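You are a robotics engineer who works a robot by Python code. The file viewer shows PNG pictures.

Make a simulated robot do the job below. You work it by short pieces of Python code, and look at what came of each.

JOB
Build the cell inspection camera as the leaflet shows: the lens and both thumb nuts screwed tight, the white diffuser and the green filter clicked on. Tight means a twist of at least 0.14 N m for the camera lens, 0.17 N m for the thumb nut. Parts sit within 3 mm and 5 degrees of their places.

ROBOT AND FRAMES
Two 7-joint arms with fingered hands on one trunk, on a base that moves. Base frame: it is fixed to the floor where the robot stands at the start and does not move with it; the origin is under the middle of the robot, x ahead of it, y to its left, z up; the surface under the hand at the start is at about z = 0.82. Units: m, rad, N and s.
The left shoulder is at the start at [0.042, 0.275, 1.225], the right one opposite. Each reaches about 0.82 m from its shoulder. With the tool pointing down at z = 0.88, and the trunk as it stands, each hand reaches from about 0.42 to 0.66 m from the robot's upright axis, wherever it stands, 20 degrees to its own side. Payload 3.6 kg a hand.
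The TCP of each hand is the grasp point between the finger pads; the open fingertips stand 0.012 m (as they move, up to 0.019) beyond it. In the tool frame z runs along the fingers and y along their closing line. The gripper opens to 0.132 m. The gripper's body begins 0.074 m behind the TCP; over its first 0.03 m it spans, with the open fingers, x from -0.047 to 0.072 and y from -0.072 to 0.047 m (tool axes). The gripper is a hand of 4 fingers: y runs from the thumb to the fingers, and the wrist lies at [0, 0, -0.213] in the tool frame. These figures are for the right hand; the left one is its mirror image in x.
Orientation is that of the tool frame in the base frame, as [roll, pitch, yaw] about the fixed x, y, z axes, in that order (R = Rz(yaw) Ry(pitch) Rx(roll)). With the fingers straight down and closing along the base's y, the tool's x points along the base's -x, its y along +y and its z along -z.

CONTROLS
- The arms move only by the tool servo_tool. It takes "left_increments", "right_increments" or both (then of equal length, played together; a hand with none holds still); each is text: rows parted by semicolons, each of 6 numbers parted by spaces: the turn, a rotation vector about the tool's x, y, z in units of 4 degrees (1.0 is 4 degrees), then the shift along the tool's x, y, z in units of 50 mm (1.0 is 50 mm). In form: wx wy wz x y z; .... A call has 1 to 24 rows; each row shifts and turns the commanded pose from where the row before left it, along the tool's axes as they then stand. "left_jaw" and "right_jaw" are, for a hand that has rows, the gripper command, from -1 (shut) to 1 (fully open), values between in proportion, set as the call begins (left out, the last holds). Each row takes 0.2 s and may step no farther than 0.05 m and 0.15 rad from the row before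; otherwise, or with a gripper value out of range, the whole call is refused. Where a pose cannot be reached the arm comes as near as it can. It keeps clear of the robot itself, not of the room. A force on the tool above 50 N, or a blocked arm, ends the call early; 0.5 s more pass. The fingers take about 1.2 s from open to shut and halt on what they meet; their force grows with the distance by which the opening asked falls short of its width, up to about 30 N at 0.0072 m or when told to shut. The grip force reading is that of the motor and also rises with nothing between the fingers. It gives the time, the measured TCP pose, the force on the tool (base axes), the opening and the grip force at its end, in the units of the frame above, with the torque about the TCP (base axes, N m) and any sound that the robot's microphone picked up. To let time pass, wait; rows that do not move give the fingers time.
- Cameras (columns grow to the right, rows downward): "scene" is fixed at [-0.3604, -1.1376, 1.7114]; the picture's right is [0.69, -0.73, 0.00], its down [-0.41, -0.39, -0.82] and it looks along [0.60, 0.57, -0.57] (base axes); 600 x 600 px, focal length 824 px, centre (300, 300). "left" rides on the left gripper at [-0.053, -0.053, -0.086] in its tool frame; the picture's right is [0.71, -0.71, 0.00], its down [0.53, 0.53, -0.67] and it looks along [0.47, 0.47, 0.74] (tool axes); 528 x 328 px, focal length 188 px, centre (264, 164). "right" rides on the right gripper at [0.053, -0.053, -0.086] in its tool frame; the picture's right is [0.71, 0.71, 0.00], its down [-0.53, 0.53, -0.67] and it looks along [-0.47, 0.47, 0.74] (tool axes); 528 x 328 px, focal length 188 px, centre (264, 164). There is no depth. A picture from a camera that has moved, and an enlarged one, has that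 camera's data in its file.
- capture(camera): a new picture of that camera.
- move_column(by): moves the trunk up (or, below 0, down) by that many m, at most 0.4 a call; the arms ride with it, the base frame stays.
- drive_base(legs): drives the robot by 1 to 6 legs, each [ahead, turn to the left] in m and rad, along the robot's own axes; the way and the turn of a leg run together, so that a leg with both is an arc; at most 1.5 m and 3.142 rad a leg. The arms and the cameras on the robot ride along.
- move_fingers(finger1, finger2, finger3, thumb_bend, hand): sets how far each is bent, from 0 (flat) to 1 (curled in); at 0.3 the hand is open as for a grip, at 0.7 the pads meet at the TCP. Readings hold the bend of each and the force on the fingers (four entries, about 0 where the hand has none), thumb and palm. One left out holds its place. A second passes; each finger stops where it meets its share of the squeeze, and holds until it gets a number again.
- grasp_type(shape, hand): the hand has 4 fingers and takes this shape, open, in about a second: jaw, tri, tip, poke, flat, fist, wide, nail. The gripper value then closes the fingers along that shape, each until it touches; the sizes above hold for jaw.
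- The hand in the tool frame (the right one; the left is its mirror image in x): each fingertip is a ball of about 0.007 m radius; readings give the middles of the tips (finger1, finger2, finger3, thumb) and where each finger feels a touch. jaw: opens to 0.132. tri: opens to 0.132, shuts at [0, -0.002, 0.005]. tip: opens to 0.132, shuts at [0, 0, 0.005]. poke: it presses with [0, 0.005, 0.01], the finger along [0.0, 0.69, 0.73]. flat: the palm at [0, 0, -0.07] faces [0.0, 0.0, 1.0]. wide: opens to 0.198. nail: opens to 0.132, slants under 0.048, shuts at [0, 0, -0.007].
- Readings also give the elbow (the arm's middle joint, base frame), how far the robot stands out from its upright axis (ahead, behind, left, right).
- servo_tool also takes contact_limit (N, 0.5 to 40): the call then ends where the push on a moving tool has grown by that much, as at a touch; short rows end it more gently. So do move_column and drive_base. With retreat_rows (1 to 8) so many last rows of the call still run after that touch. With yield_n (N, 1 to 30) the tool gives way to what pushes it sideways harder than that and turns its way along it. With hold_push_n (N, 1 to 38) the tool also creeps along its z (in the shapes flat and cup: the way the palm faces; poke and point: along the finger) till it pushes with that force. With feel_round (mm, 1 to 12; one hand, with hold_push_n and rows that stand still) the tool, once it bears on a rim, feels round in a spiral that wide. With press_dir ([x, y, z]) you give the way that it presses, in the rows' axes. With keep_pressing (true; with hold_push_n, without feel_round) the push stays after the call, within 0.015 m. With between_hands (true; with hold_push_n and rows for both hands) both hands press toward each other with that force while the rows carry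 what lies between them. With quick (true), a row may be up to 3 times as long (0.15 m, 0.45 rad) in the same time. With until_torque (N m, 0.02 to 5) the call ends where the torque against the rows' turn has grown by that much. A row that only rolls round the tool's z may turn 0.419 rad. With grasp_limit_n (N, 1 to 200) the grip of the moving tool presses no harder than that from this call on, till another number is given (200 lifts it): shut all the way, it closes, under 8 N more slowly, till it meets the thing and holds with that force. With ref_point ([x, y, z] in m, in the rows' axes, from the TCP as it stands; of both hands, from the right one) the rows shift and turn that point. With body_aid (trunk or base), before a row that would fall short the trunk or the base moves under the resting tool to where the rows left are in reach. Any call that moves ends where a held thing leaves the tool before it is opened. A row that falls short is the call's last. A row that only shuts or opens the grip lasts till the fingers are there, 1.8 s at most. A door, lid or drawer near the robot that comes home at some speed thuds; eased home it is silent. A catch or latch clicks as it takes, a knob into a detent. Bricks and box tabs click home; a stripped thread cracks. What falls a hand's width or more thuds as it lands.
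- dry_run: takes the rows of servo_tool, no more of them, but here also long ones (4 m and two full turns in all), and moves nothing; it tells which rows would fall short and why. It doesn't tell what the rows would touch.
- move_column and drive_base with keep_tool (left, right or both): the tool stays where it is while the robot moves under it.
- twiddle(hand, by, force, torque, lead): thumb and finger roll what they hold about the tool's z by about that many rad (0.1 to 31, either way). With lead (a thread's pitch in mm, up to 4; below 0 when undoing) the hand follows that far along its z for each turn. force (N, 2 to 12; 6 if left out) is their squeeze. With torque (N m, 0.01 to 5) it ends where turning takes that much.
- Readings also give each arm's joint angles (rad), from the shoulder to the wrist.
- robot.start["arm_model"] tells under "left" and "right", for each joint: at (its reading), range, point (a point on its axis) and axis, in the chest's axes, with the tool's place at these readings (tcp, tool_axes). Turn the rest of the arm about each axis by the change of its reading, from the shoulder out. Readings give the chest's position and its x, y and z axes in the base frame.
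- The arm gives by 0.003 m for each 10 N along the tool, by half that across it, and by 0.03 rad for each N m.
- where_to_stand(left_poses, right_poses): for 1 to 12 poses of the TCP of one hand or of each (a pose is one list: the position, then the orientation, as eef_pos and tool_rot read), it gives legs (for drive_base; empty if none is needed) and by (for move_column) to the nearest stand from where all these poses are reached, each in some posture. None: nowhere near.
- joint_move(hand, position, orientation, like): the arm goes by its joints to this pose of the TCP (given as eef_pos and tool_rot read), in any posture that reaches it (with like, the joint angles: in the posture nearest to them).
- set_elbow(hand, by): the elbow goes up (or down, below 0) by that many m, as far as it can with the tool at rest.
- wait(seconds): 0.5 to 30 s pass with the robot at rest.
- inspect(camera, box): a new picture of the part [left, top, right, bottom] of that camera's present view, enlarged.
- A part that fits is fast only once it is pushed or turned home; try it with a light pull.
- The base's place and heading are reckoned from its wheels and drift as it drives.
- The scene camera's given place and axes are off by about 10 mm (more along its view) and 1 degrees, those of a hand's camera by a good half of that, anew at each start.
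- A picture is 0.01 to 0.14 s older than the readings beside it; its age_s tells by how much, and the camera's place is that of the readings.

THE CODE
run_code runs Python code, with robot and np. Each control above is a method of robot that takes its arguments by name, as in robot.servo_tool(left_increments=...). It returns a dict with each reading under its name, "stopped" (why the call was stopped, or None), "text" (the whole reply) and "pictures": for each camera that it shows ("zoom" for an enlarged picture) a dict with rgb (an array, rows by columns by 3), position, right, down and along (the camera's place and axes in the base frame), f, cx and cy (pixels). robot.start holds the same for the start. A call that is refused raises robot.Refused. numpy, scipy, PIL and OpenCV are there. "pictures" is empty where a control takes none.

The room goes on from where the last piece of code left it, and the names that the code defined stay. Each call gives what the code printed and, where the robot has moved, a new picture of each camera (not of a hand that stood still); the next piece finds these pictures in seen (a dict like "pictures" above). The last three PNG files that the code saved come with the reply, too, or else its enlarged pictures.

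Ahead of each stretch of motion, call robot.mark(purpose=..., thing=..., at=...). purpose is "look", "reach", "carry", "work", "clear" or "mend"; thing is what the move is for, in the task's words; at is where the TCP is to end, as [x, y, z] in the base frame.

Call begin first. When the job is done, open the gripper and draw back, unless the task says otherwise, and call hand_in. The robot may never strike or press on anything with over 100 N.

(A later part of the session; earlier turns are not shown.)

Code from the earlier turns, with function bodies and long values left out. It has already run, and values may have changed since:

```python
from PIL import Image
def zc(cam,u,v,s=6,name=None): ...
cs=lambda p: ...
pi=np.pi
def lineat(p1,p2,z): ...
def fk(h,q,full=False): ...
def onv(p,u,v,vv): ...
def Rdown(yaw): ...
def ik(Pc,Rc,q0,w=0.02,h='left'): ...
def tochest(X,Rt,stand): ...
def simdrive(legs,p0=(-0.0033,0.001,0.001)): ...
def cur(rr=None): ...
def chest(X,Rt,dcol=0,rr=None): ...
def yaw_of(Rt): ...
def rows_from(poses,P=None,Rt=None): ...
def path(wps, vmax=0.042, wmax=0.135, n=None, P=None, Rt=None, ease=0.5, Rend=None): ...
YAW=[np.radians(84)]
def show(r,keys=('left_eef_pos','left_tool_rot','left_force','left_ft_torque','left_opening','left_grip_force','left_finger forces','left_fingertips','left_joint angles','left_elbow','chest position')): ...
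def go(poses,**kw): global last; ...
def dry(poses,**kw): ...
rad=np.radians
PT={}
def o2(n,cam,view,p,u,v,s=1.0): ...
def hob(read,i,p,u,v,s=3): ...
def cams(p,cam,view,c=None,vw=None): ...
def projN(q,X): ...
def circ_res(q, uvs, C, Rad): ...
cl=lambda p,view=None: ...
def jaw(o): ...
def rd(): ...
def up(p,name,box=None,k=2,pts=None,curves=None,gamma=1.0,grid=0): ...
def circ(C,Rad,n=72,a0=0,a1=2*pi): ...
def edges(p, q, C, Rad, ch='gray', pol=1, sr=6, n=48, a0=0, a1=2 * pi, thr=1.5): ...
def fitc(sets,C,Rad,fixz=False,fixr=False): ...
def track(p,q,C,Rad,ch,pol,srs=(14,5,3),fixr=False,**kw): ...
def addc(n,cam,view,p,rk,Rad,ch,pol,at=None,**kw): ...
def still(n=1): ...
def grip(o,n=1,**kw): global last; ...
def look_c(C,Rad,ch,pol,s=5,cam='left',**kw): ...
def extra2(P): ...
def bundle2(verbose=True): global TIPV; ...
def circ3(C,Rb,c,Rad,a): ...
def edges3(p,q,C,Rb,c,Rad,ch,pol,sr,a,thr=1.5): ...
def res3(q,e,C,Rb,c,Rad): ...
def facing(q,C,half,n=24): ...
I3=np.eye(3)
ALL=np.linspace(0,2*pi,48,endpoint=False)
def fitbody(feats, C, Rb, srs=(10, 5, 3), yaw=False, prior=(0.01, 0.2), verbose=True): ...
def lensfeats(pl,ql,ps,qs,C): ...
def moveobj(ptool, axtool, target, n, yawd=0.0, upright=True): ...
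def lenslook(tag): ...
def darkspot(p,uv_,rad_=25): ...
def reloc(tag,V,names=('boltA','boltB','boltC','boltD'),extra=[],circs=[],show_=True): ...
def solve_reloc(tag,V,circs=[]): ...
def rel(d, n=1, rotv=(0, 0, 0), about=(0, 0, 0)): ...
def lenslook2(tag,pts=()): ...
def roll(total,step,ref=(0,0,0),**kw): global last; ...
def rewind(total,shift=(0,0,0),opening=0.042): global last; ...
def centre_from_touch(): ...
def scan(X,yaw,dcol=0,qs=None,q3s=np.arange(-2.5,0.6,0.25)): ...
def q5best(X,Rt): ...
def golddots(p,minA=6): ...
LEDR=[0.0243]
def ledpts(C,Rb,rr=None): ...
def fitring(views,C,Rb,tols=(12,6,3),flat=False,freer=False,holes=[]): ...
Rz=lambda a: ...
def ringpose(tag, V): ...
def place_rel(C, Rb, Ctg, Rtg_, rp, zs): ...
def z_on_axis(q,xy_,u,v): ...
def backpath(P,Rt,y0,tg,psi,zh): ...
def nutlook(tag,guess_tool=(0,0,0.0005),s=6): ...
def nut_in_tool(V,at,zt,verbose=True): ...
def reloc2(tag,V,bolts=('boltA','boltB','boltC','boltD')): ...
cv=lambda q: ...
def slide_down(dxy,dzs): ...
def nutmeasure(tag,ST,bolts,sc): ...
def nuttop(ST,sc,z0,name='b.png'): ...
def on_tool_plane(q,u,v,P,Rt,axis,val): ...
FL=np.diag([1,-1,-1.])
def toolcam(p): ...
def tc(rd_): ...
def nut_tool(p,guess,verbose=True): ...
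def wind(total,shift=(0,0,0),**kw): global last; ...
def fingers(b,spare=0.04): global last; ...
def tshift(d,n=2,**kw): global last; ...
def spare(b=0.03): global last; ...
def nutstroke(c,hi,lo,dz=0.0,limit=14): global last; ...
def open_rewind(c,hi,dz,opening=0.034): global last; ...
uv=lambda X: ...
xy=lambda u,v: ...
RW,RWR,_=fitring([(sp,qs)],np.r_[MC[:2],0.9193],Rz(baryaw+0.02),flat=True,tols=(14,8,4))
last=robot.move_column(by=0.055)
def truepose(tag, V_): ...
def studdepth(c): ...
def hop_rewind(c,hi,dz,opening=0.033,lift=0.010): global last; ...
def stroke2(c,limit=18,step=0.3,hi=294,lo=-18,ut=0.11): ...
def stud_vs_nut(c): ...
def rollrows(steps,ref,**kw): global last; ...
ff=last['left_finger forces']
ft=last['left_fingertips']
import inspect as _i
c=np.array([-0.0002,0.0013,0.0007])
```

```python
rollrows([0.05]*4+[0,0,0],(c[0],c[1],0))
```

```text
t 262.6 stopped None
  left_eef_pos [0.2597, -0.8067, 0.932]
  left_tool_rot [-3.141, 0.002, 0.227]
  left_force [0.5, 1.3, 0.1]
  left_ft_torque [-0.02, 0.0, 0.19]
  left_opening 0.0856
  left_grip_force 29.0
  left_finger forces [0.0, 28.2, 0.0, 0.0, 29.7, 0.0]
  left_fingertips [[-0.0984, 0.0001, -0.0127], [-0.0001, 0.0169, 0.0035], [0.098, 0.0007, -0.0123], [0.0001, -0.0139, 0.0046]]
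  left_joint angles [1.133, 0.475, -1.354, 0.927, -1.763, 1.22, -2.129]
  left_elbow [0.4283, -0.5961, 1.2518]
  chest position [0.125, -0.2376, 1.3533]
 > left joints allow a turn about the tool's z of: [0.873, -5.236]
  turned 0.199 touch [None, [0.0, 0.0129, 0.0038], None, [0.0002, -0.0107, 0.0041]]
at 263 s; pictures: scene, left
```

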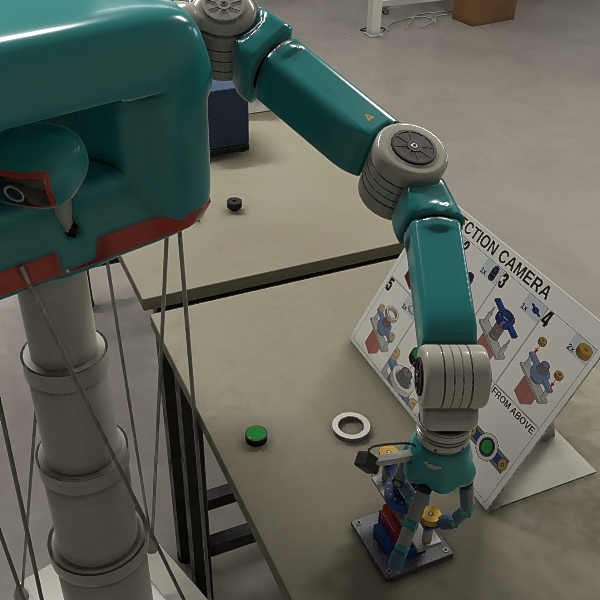

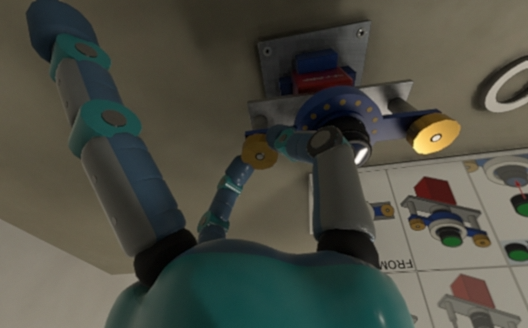

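```python
rollrows([0.05]*4+[0,0,0],(c[0],c[1],0))
```

```text
t 264.5 stopped None
  left_eef_pos [0.2603, -0.8067, 0.932]
  left_tool_rot [-3.138, 0.0, 0.034]
  left_force [-1.0, 1.6, -0.2]
  left_ft_torque [-0.05, 0.02, 0.3]
  left_opening 0.0856
  left_grip_force 29.3
  left_finger forces [0.0, 29.4, 0.0, 0.1, 30.7, 0.0]
  left_fingertips [[-0.0984, 0.0001, -0.0127], [-0.0001, 0.0169, 0.0035], [0.098, 0.0007, -0.0123], [0.0001, -0.0139, 0.0046]]
  left_joint angles [1.138, 0.476, -1.363, 0.925, -1.751, 1.218, -2.325]
  left_elbow [0.4303, -0.5951, 1.2503]
  chest position [0.1251, -0.2378, 1.3533]
 > left joints allow a turn about the tool's z of: [0.524, -5.411]
  turned 0.193 touch [None, [-0.0006, 0.0144, 0.0039], None, [0.0011, -0.0112, 0.0034]]
at 265 s; pictures: scene, left
```

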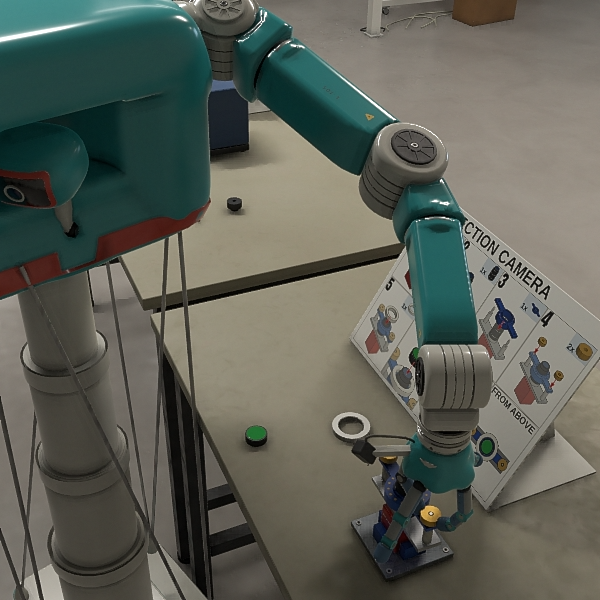

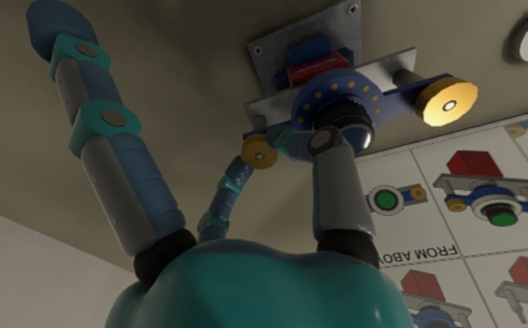

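```python
print('YAW',np.degrees(YAW[0]))
print('uv diff',uv(np.array([0.396,-0.5719,0.83])),'filt',uv(np.array([0.2798,-0.4841,0.83])),PT['diff'],PT['filt'])
print('u dir',xy(1,0),xy(0,0))
P,Rt=cur()
D=np.array([0.396,-0.5719])
ps=[(P,Rt)]*2+path([(P[0],P[1],0.955,rad(2)),(0.268,-0.792,0.982,rad(4)),(0.325,-0.695,0.985,rad(12)),(0.385,-0.592,0.935,rad(20)),(D[0],D[1],0.878,rad(21))],vmax=0.036)
for p,_ in ps: print(np.round(p,4))
dry(ps)
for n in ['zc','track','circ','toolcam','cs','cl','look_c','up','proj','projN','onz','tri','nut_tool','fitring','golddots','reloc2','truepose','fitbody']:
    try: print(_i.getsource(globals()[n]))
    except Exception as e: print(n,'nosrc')
```

```text
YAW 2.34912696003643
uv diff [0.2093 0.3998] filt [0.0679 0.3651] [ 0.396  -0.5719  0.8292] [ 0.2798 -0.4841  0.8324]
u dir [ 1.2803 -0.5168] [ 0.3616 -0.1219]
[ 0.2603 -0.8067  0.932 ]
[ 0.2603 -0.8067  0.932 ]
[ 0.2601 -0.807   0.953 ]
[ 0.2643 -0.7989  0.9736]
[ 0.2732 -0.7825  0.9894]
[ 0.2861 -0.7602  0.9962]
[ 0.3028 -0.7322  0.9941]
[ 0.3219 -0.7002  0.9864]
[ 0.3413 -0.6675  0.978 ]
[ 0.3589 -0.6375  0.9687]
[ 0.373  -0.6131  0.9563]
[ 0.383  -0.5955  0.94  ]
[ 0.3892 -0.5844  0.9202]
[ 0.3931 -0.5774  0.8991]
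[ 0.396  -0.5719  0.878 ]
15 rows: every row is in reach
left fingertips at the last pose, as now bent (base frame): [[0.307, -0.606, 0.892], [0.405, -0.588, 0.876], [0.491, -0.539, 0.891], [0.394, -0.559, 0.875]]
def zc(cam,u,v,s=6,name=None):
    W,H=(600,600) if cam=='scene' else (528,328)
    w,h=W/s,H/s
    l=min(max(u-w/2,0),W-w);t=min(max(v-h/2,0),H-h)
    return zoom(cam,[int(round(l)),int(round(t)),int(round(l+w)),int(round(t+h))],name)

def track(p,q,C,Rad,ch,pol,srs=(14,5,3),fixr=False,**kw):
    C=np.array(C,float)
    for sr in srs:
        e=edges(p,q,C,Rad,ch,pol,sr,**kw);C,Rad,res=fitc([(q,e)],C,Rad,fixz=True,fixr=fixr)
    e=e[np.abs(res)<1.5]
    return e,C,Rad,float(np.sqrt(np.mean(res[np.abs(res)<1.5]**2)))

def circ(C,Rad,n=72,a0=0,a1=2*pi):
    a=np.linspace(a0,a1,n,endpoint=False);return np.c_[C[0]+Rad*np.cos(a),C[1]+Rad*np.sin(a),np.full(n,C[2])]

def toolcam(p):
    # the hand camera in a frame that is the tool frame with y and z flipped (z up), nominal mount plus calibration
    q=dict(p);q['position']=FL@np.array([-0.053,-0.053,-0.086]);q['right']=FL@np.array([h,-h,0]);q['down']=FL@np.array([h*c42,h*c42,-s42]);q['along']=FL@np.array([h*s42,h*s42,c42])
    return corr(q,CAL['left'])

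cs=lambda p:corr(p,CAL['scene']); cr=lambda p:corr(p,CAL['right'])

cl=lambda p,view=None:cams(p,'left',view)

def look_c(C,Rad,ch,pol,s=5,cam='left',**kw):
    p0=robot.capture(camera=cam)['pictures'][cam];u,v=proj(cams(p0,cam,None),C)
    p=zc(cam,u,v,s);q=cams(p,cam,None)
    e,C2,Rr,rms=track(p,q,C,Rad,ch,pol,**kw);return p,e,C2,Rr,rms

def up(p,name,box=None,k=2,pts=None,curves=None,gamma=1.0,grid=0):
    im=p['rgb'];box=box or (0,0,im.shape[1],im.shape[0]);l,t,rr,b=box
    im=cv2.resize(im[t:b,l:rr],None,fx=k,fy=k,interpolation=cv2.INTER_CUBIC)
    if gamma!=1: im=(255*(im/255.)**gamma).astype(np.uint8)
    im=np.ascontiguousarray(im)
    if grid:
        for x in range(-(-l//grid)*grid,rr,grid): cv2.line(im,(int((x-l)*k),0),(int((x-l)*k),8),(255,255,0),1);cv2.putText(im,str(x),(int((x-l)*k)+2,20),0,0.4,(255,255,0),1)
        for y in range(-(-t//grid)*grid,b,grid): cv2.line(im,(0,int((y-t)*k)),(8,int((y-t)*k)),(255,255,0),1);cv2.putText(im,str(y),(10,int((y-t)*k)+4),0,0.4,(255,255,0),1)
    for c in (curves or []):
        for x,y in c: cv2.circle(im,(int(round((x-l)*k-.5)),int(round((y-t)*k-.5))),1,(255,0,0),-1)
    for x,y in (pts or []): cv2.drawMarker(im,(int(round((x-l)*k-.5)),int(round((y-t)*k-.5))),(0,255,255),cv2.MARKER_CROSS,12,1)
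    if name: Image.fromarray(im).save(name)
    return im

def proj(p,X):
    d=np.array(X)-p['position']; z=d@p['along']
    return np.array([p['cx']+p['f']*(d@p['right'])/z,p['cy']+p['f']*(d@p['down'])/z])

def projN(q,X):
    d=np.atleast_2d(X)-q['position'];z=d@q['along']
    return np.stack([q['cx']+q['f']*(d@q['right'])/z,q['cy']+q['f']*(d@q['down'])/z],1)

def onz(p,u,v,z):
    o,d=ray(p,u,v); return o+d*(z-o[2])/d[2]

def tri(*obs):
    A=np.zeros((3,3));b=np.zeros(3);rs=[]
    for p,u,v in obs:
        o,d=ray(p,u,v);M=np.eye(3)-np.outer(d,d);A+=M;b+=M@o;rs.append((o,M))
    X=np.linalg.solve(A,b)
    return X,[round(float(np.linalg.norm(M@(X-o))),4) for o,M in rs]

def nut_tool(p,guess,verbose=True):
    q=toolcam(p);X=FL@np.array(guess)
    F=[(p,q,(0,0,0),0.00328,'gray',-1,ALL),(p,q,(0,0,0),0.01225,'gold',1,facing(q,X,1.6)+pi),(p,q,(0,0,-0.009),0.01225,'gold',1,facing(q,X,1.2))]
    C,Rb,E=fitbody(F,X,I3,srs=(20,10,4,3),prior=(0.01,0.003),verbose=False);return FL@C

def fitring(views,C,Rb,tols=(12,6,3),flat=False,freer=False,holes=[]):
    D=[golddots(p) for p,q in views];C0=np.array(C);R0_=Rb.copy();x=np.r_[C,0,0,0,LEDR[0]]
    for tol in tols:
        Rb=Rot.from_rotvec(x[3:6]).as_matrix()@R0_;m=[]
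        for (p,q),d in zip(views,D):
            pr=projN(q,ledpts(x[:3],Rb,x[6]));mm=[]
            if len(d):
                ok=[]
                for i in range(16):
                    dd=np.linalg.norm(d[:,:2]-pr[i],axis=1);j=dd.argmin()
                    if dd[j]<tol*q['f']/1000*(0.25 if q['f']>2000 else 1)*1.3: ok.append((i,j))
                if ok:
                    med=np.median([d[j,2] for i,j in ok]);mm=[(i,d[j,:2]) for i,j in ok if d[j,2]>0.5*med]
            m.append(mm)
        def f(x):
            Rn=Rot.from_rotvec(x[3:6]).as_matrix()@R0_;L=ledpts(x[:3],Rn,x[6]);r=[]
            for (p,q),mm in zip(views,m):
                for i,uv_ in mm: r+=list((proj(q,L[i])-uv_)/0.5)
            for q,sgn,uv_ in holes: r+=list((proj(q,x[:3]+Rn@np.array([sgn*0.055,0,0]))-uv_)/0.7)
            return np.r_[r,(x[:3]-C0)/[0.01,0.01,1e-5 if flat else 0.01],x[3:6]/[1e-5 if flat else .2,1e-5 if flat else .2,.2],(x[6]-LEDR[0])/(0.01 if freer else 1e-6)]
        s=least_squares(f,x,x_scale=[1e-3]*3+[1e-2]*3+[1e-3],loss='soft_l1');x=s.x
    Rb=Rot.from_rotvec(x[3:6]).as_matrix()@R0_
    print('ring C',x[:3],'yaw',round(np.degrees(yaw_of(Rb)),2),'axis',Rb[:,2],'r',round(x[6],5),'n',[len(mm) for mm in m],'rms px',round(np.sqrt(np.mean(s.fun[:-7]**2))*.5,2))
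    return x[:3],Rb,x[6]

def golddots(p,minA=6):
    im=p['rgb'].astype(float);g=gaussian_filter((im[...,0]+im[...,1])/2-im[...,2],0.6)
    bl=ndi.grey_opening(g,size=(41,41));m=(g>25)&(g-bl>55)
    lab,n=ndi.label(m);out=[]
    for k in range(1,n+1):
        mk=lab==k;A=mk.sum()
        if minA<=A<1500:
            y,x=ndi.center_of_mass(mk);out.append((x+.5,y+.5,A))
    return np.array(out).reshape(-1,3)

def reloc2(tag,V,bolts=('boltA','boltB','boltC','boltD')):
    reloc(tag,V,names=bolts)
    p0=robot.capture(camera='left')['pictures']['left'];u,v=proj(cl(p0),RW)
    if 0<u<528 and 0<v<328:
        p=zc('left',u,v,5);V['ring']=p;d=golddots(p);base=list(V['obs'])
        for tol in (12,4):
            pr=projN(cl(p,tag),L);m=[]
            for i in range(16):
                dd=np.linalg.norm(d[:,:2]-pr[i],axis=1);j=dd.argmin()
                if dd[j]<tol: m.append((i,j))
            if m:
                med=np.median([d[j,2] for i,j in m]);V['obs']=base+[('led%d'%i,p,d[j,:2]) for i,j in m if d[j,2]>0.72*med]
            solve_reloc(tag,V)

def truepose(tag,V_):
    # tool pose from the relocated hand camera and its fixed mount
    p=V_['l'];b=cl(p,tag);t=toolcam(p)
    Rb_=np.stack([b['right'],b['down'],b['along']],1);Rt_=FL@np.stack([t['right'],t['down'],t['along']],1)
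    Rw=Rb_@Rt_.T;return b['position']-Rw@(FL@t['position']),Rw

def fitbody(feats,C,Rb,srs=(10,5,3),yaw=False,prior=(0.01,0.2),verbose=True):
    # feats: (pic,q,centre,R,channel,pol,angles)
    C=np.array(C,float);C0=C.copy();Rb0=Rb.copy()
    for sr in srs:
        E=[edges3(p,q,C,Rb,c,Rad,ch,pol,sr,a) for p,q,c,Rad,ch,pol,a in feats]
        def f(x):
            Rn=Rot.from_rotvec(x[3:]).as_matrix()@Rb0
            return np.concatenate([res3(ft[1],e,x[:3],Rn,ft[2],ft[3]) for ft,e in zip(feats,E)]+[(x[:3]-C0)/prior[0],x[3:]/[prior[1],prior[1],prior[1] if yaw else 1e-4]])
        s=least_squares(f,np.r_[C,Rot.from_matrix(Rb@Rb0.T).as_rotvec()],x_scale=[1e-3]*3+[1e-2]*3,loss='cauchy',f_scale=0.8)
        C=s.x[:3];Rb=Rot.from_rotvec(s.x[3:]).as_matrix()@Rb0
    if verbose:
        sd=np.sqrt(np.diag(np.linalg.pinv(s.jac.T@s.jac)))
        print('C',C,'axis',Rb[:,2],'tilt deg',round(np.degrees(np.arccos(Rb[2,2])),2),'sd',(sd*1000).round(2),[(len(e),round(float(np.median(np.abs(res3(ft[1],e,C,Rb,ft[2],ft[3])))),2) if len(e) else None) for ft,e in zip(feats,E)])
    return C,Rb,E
at 265 s; pictures: scene
```

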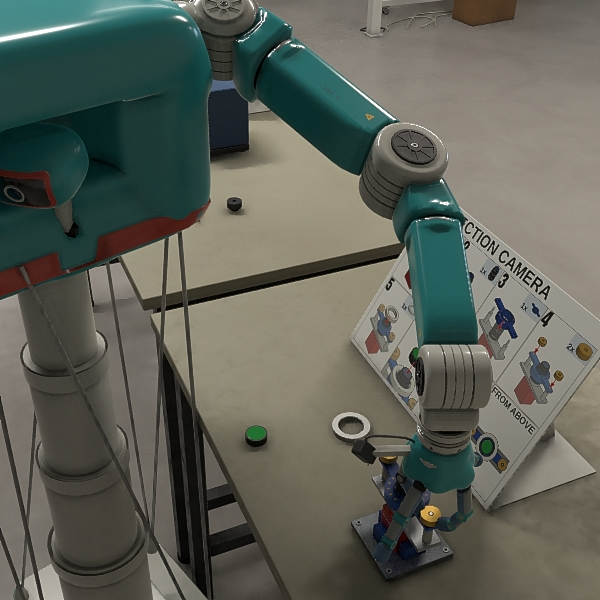

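```python
robot.mark(purpose='reach',thing='white diffuser',at=[0.396,-0.5719,0.878])
go(ps,left_jaw=jaw(0.036))
last=robot.grasp_type(shape='jaw',hand='left');show(last)
p=zc('scene',410,490,6,'fx.png')
```

```text
t 269.6 stopped None
  left_eef_pos [0.3988, -0.5726, 0.8805]
  left_tool_rot [3.141, 0.001, 0.353]
  left_force [0.5, -0.7, 0.6]
  left_ft_torque [0.02, -0.02, -0.03]
  left_opening 0.0362
  left_grip_force 0.2
  left_finger forces [0.1, 0.1, 0.0, 0.0, 0.0, 0.0]
  left_fingertips [[-0.0959, 0.0005, -0.0098], [-0.0001, 0.0249, 0.005], [0.0962, 0.0006, -0.0104], [0.0003, -0.026, 0.0048]]
  left_joint angles [0.696, 1.096, -1.433, 1.983, -2.218, 1.084, -1.496]
  left_elbow [0.6267, -0.4806, 1.2476]
  chest position [0.1254, -0.2374, 1.3512]
 > left joints allow a turn about the tool's z of: [2.269, -5.411]
  err [ 0.0028 -0.0007  0.0025] rows 15
t 270.5 stopped None
  left_eef_pos [0.3988, -0.5724, 0.8805]
  left_tool_rot [3.141, 0.001, 0.353]
  left_force [-0.1, 0.3, 0.1]
  left_ft_torque [-0.02, 0.0, -0.03]
  left_opening 0.1309
  left_grip_force 0.0
  left_finger forces [0.0, 0.0, 0.1, 0.1, 0.0, 0.0]
  left_fingertips [[-0.0754, 0.0, 0.0042], [0.0002, 0.0708, 0.0059], [0.0739, 0.0005, 0.0058], [-0.0001, -0.0718, 0.0059]]
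  left_joint angles [0.695, 1.096, -1.433, 1.983, -2.218, 1.084, -1.496]
  left_elbow [0.6267, -0.4806, 1.2476]
  chest position [0.1254, -0.2374, 1.3512]
at 270 s; pictures: scene, left, fx.png
```

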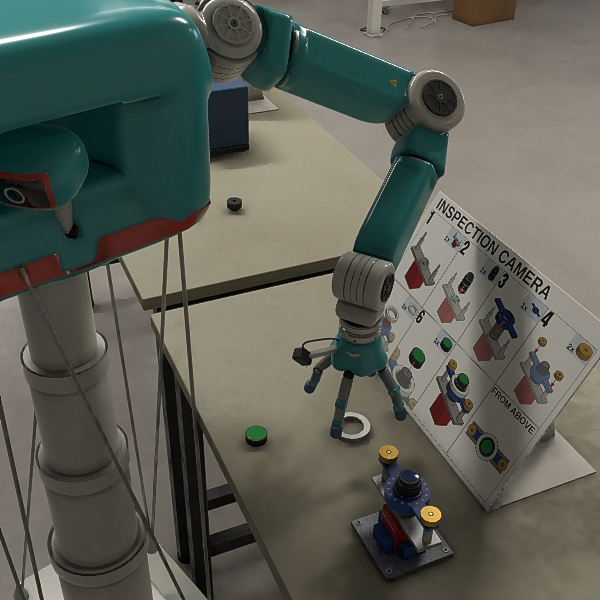

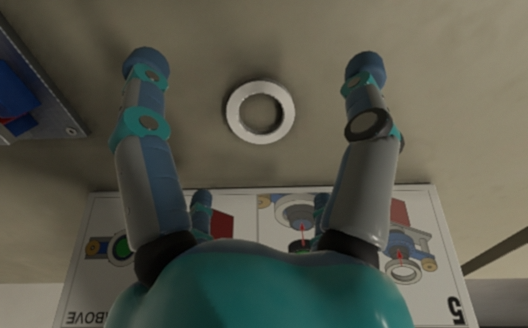

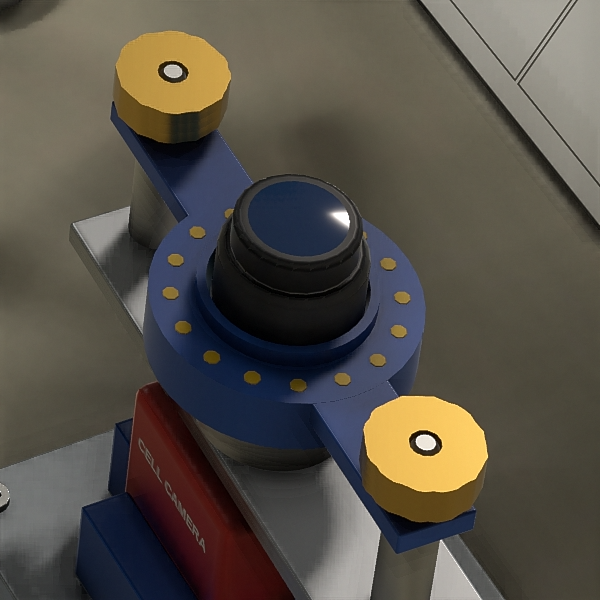

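```python
pd=zc('left',261,112,4);up(pd,'d.png',k=2)
p2=zc('left',345,240,3);im=up(p2,None,k=2,gamma=0.7);Image.fromarray(im[::-1,::-1]).save('leaf.png')
ps_=zc('scene',351,427,6,'ds.png')
```

```text
at 270 s; pictures: d.png, leaf.png, ds.png
```

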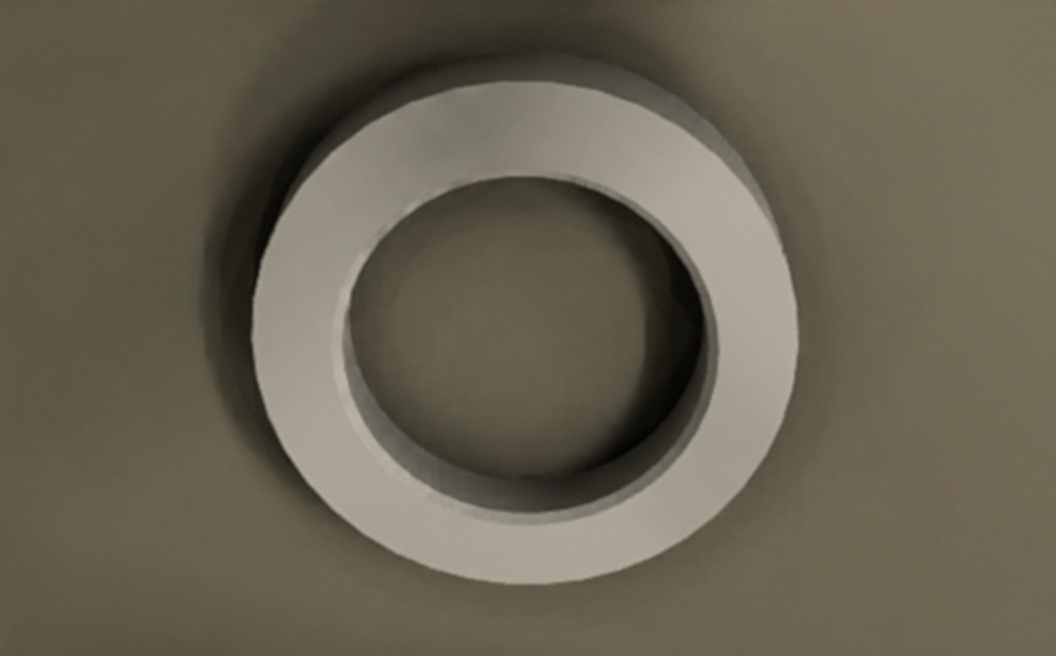

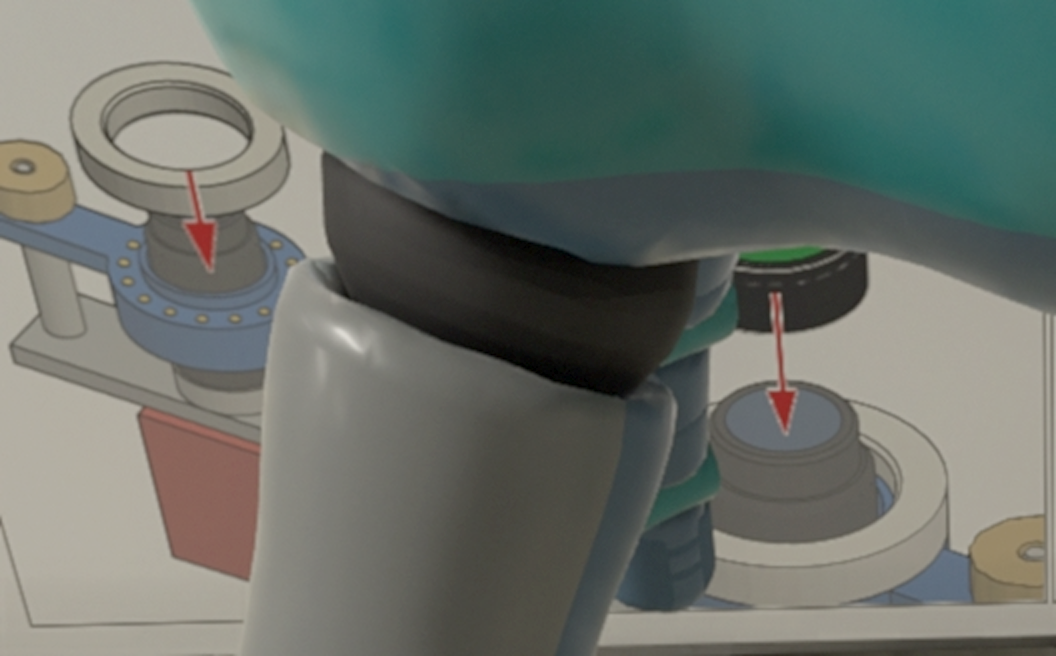

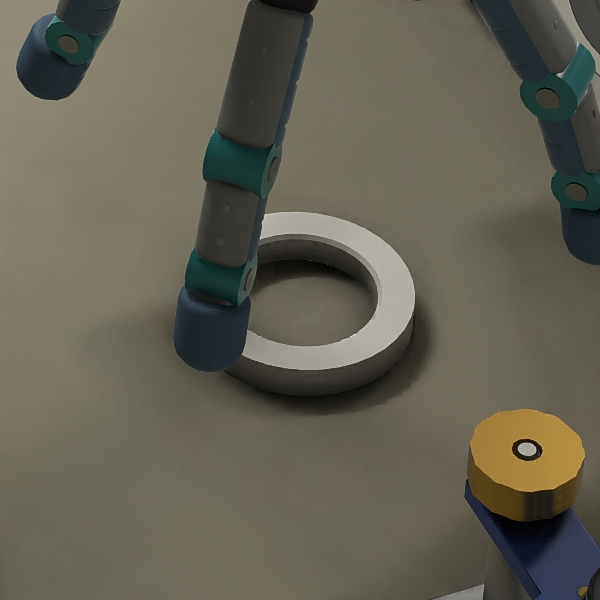

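```python
P,Rt=cur()
def diff_tool(p,guess,tilt=0.003,verbose=True,name=None,a=None):
    q=toolcam(p);X=FL@np.array(guess)
    F=[(p,q,(0,0,0),0.02896,'gray',1,ALL if a is None else a)]
    C,Rb,E=fitbody(F,X,I3,srs=(25,10,4,3),prior=(0.01,tilt),verbose=verbose)
    if name: up(p,name,k=2,curves=[projN(q,circ3(C,Rb,(0,0,0),0.02896,np.linspace(0,2*pi,90))),projN(q,circ3(C,Rb,(0,0,-0.009),0.02896,np.linspace(0,2*pi,90))),projN(q,circ3(C,Rb,(0,0,-0.009),0.0195,np.linspace(0,2*pi,90)))],pts=[tuple(e) for e in E[0]])
    return FL@C,Rb
g=Rt.T@(PT['diff']-P);print('guess',g)
cd,Rb=diff_tool(pd,g,name='d.png');print(cd,P+Rt@cd)
q=cl(pd);e,C2,Rr,rms=track(pd,q,PT['diff'],0.029,'gray',1,srs=(25,10,3));print(C2,Rr,rms)
```

```text
guess [-0.0024 -0.0014  0.0513]
C [-0.0026  0.0011 -0.0509] axis [-0.0006 -0.0002  1.    ] tilt deg 0.03 sd [0.08 0.09 0.21 2.74 2.92 0.1 ] [(48, 0.03)]
[-0.0026 -0.0011  0.0509] [ 0.396  -0.5723  0.8296]
[ 0.3959 -0.5721  0.8292] 0.028862098088927375 0.15032836089960644
at 270 s; pictures: d.png
```

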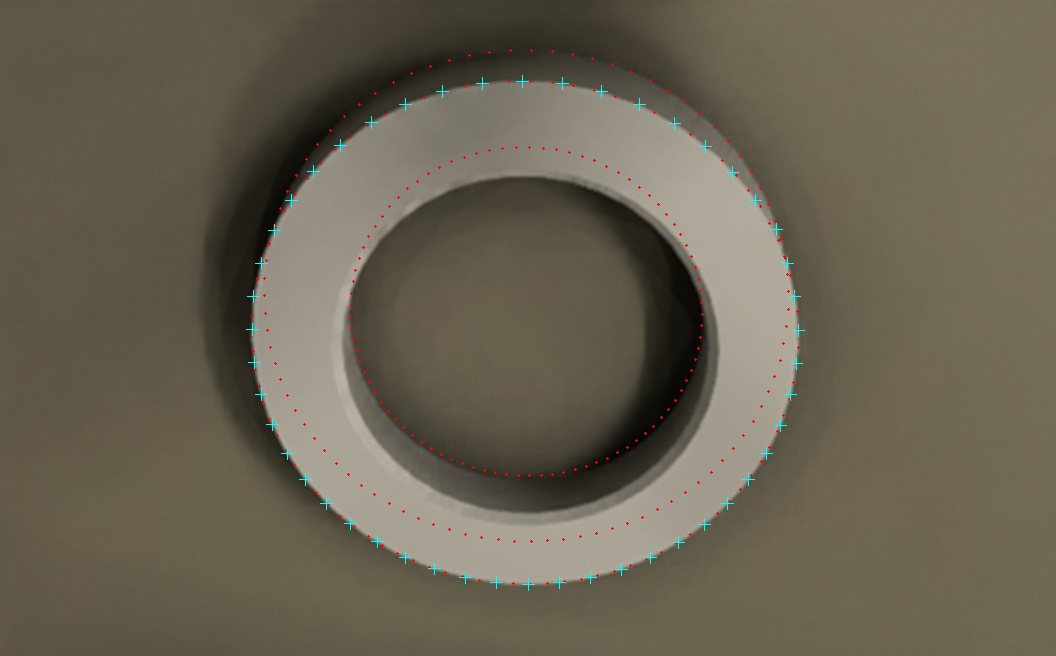

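```python
P,Rt=cur()
T=P+Rt@np.array([cd[0],cd[1],0.0455]);print(T)
Rg=Rdown(YAW[0])
ps=[(np.r_[T[:2],P[2]+(T[2]-P[2])*f],Rg) for f in (0.3,0.62,0.87,1.0)]
robot.mark(purpose='reach',thing='white diffuser',at=[float(x) for x in T])
go(ps,left_jaw=jaw(0.074))
pd=zc('left',261,146,3);cd,Rb=diff_tool(pd,(0,0,0.0054),name='d.png');print(cd)
```

```text
[ 0.396  -0.5723  0.835 ]
t 271.7 stopped None
  left_eef_pos [0.3967, -0.5721, 0.833]
  left_tool_rot [-3.141, 0.004, 0.362]
  left_force [-0.3, -0.5, -0.5]
  left_ft_torque [-0.01, 0.02, -0.01]
  left_opening 0.0829
  left_grip_force 12.3
  left_finger forces [0.0, 0.1, 0.1, 0.0, 0.0, 0.1]
  left_fingertips [[-0.0444, 0.0006, 0.005], [0.0004, 0.0451, 0.0055], [0.0449, -0.0001, 0.0046], [0.0001, -0.0482, 0.0046]]
  left_joint angles [0.646, 1.002, -1.456, 1.833, -2.269, 1.016, -1.515]
  left_elbow [0.6129, -0.4794, 1.2139]
  chest position [0.1254, -0.2374, 1.3512]
 > left joints allow a turn about the tool's z of: [2.443, -5.411]
  err [ 0.0007  0.0002 -0.002 ] rows 4
C [-0.0004  0.0006 -0.0046] axis [-0.001  -0.0003  1.    ] tilt deg 0.06 sd [0.09 0.1  0.18 2.6  3.14 0.1 ] [(48, 0.24)]
[-0.0004 -0.0006  0.0046]
at 272 s; pictures: scene, left, d.png
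```

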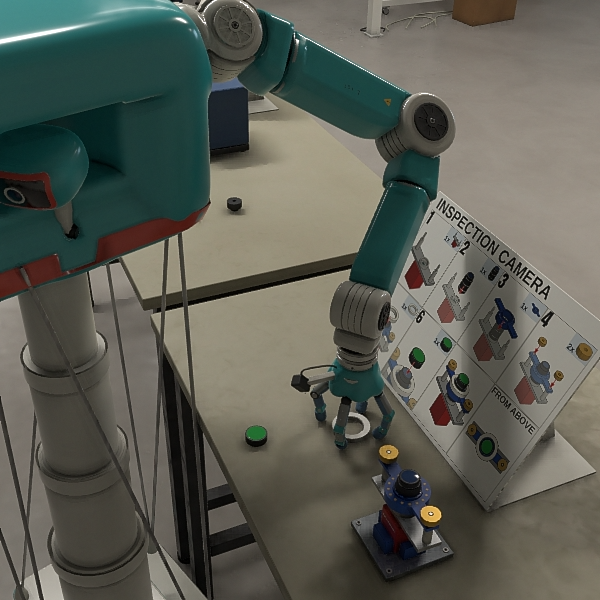

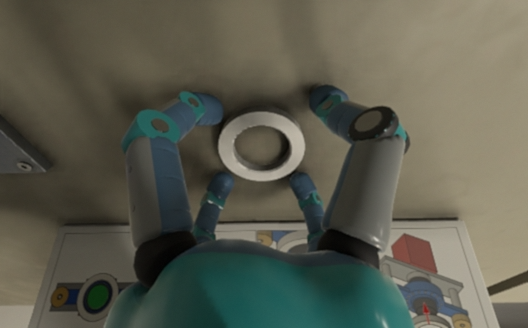

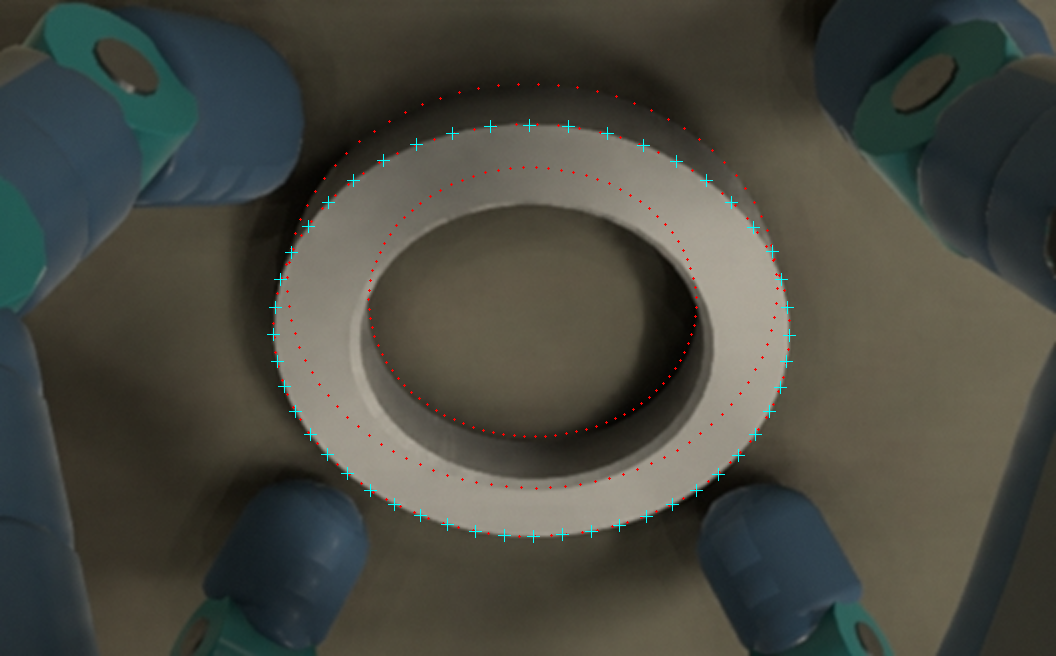

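```python
robot.mark(purpose='reach',thing='white diffuser',at=[0.396,-0.5723,0.8330])
tshift((cd[0],cd[1],0.0006),n=5,left_jaw=-1,grasp_limit_n=20)
pd=zc('left',261,146,3);cd,Rb=diff_tool(pd,(0,0,0.004),tilt=0.1,name='d.png');print(cd)
```

```text
t 274.0 stopped None
  left_eef_pos [0.396, -0.5716, 0.8328]
  left_force [-0.1, 0.0, 0.1]
  left_ft_torque [-0.02, 0.04, -0.02]
  left_opening 0.0525
  left_grip_force 20.2
  left_bend [0.55, 0.55, 0.54, 0.54]
  left_finger forces [17.8, 18.7, 17.1, 0.0, 18.3, 0.0]
  left_fingertips [[-0.0321, 0.0004, 0.0054], [0.0003, 0.0318, 0.0044], [0.0326, 0.0003, 0.0048], [-0.0003, -0.0333, 0.0048]]
 > left joints allow a turn about the tool's z of: [2.443, -5.411]
  touch [[-0.0272, 0.0, 0.0058], [-0.0004, 0.0277, 0.0051], [0.0286, 0.0005, 0.0047], [-0.001, -0.029, 0.0048]]
C [ 0.0003  0.0005 -0.0037] axis [0.001  0.0001 1.    ] tilt deg 0.06 sd [0.12 0.14 0.24 5.76 6.06 0.1 ] [(36, 0.03)]
[ 0.0003 -0.0005  0.0037]
at 274 s; pictures: scene, left, d.png
```

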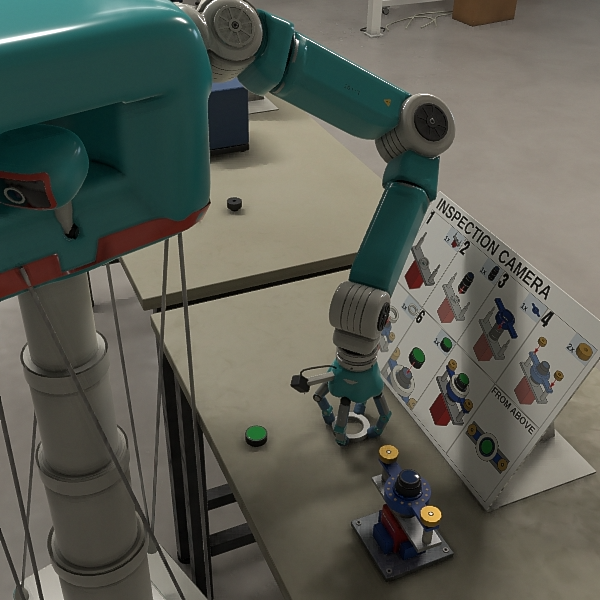

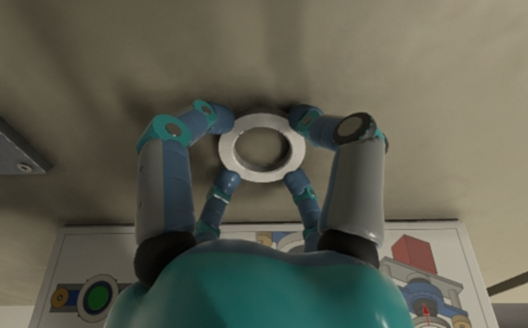

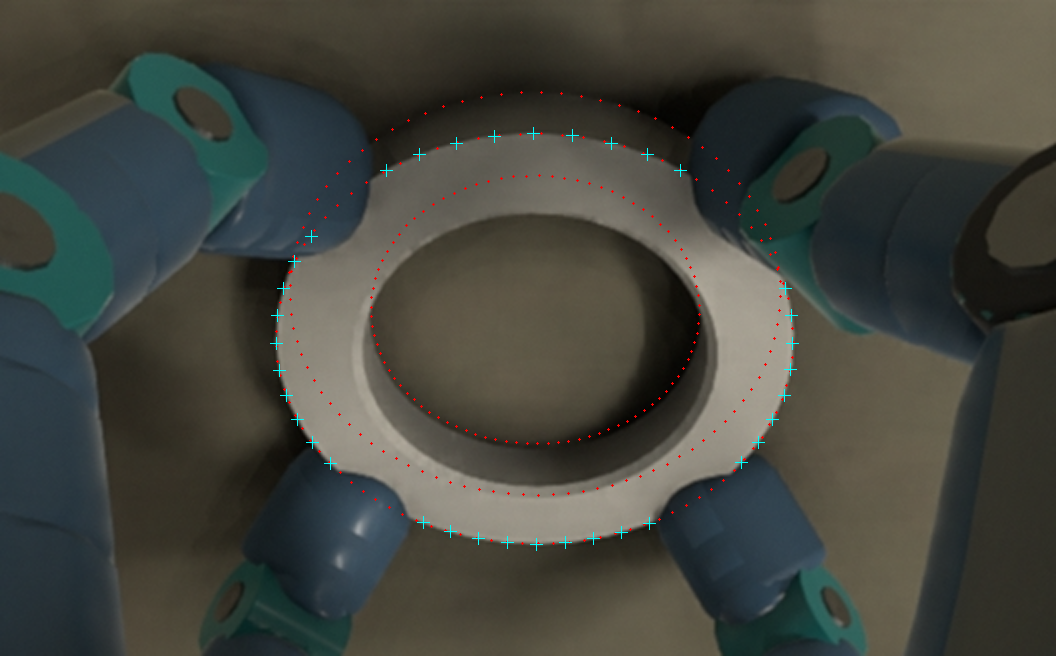

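```python
pf=zc('scene',410,490,6)
Cn,Rn,_=fitring([(pf,cs(pf))],RW,RWR,flat=True)
print('before',RW,np.degrees(yaw_of(RWR)))
P,Rt=cur()
off=Rdown(rad(21))@cd
H=np.r_[Cn[:2]-off[:2],0.963]
ps=path([(P[0],P[1],0.862,YAW[0]),(0.382,-0.594,0.935,rad(21)),(0.340,-0.662,0.982,rad(21)),(0.295,-0.736,0.983,rad(21)),(H[0],H[1],H[2],rad(21))],vmax=0.030,ease=0.9)
for p,_ in ps: print(np.round(p,4))
dry(ps)
```

```text
ring C [ 0.2823 -0.7568  0.9193] yaw 65.81 axis [-0. -0.  1.] r 0.02431 n [12] rms px 0.09
before [ 0.2823 -0.7568  0.9193] 66.08604950920763
[ 0.3962 -0.5713  0.8456]
[ 0.3961 -0.5715  0.8604]
[ 0.3949 -0.5734  0.8789]
[ 0.3917 -0.5785  0.9015]
[ 0.3854 -0.5886  0.9261]
[ 0.375  -0.6053  0.9488]
[ 0.3608 -0.6283  0.9666]
[ 0.3442 -0.6551  0.9795]
[ 0.3275 -0.6823  0.9881]
[ 0.3129 -0.7064  0.9911]
[ 0.3014 -0.7253  0.9881]
[ 0.2932 -0.7391  0.9809]
[ 0.2872 -0.7491  0.9719]
[ 0.2823 -0.7574  0.963 ]
14 rows: every row is in reach
left fingertips at the last pose, as now bent (base frame): [[0.253, -0.77, 0.958], [0.294, -0.788, 0.958], [0.313, -0.746, 0.958], [0.27, -0.727, 0.958]]
at 274 s; pictures: scene, 470_zoom.png
```

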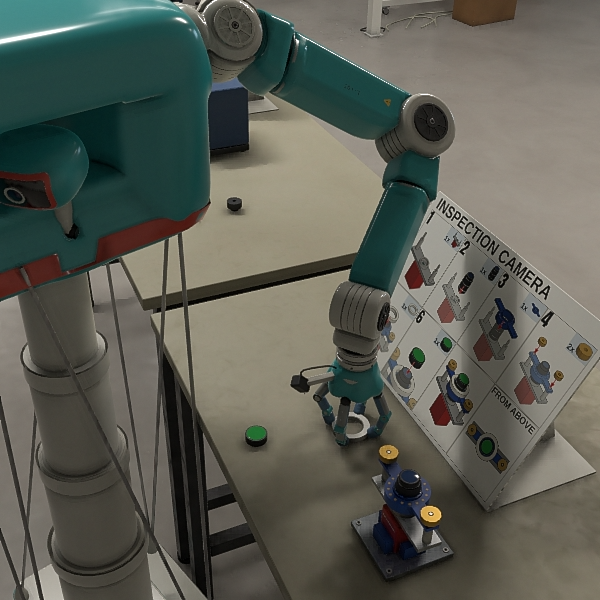

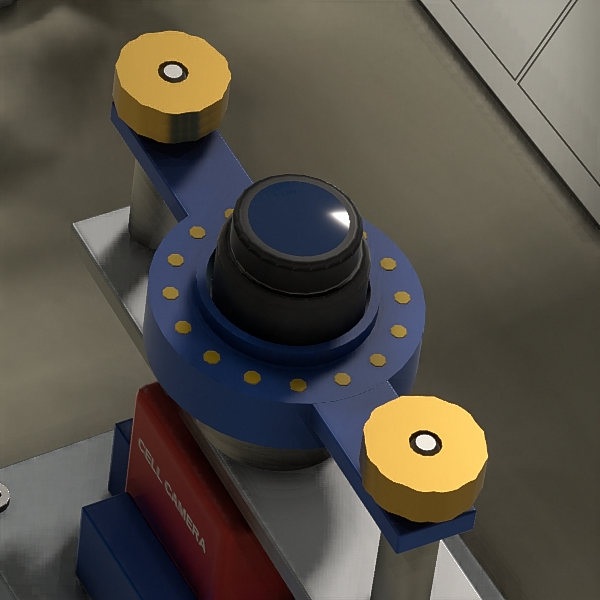

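```python
RW,RWR=Cn,Rn
robot.mark(purpose='carry',thing='white diffuser',at=[float(x) for x in H])
go(ps)
pd=zc('left',261,135,3);cd,Rb=diff_tool(pd,(0,0,0.004),tilt=0.1,name='d.png');print(cd)
pf=zc('scene',410,480,6,'fx.png')
```

```text
t 277.3 stopped None
  left_eef_pos [0.2821, -0.7595, 0.9633]
  left_tool_rot [3.138, -0.002, 0.371]
  left_force [0.5, -0.4, 0.0]
  left_ft_torque [-0.02, 0.0, 0.01]
  left_opening 0.0525
  left_grip_force 20.2
  left_finger forces [17.7, 18.7, 17.6, 0.0, 18.3, 0.1]
  left_fingertips [[-0.0321, 0.0004, 0.0054], [0.0003, 0.0318, 0.0044], [0.0326, 0.0003, 0.0048], [-0.0003, -0.0333, 0.0048]]
  left_joint angles [1.08, 0.688, -1.302, 1.358, -1.843, 1.307, -1.775]
  left_elbow [0.4991, -0.5847, 1.2608]
  chest position [0.1253, -0.2377, 1.3512]
 > left joints allow a turn about the tool's z of: [1.222, -5.236]
  err [-0.0002 -0.0021  0.0003] rows 14
C [ 0.0002  0.0004 -0.0038] axis [0.0016 0.0014 1.    ] tilt deg 0.12 sd [0.13 0.14 0.24 6.26 7.47 0.1 ] [(33, 0.22)]
[ 0.0002 -0.0004  0.0038]
at 277 s; pictures: scene, left, d.png, fx.png
```

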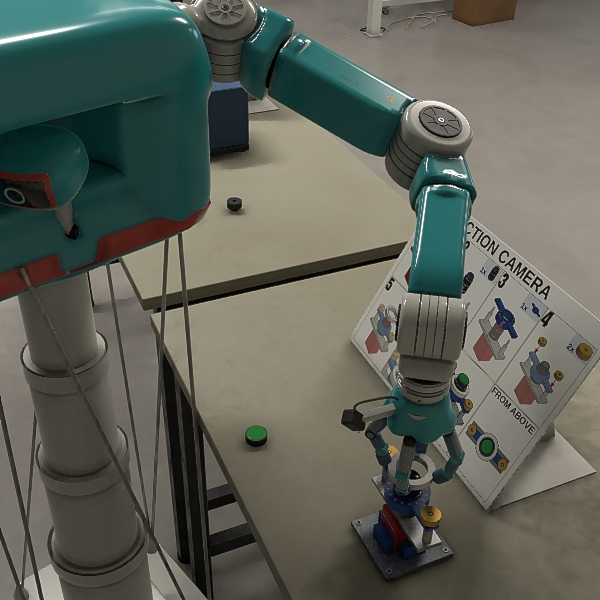

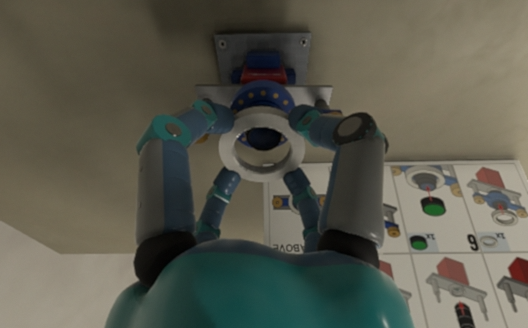

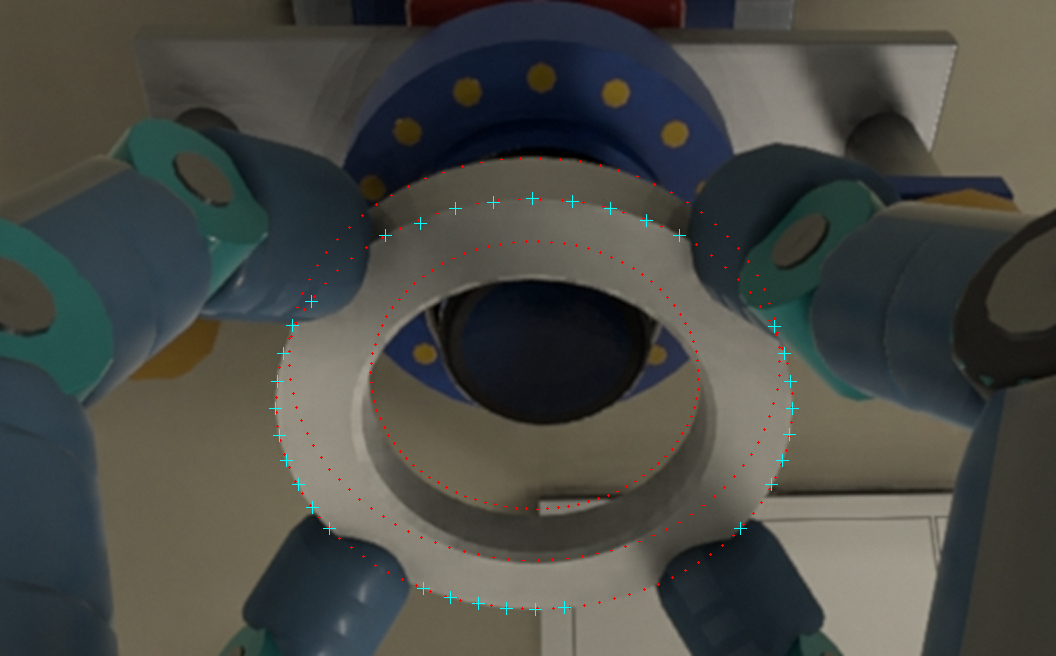

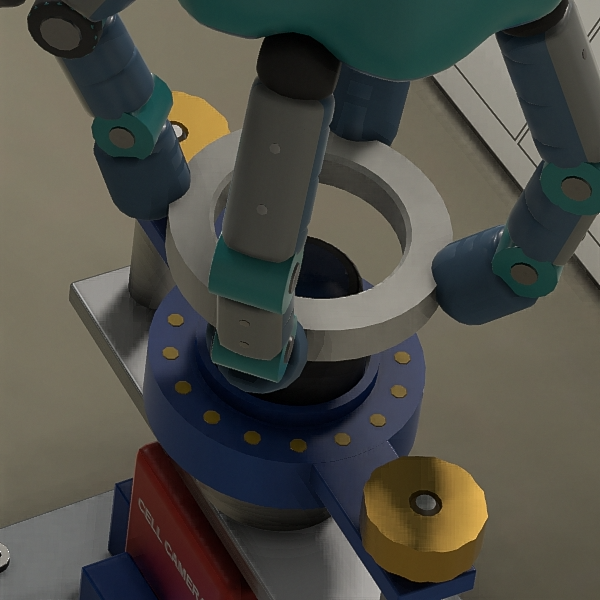

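```python
def ring_tool(p,name=None,C=None):
    P,Rt=cur();q=toolcam(p)
    X=FL@(Rt.T@(RW-P)) if C is None else FL@np.array(C);Rb0=FL@Rt.T@RWR
    C,Rb,_=fitring([(p,q)],X,Rb0,tols=(20,8,4),flat=True)
    if name: up(p,name,k=2,pts=[tuple(x) for x in projN(q,ledpts(C,Rb,LEDR[0]))],gamma=0.7)
    return FL@C
print(golddots(pd))
cr_=ring_tool(pd,'r.png');P,Rt=cur();print('ring in tool',cr_,'pred',Rt.T@(RW-P))
print('offset needed (tool)',cr_-cd-np.array([0,0,0.009]))
# scene check
q=cs(pf);e,C2,Rr,rms=track(pf,q,P+Rt@cd,0.02896,'gray',1,srs=(8,4,3),a0=-0.6,a1=1.4,fixr=True);print('scene diffuser',C2,Rr,rms,len(e),'kin',P+Rt@cd)
```

```text
[[270.7056  38.7804 107.    ]
 [233.6313  45.601   99.    ]
 [307.7615  46.5923 130.    ]
 [203.7254  65.331   71.    ]
 [337.3783  66.9609 115.    ]
 [483.0474  99.4263  95.    ]
 [212.1029 176.7941  68.    ]
 [329.     177.6154  26.    ]]
ring C [-0.      0.0014 -0.044 ] yaw 44.41 axis [ 0.002  -0.0036  1.    ] r 0.02431 n [6] rms px 0.28
ring in tool [-0.     -0.0014  0.044 ] pred [ 0.0011 -0.0026  0.044 ]
offset needed (tool) [-0.0003 -0.001   0.0312]
scene diffuser [ 0.2823 -0.7582  0.9595] 0.02896 0.17612120610805745 21 kin [ 0.2822 -0.759   0.9595]
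at 277 s; pictures: r.png
```

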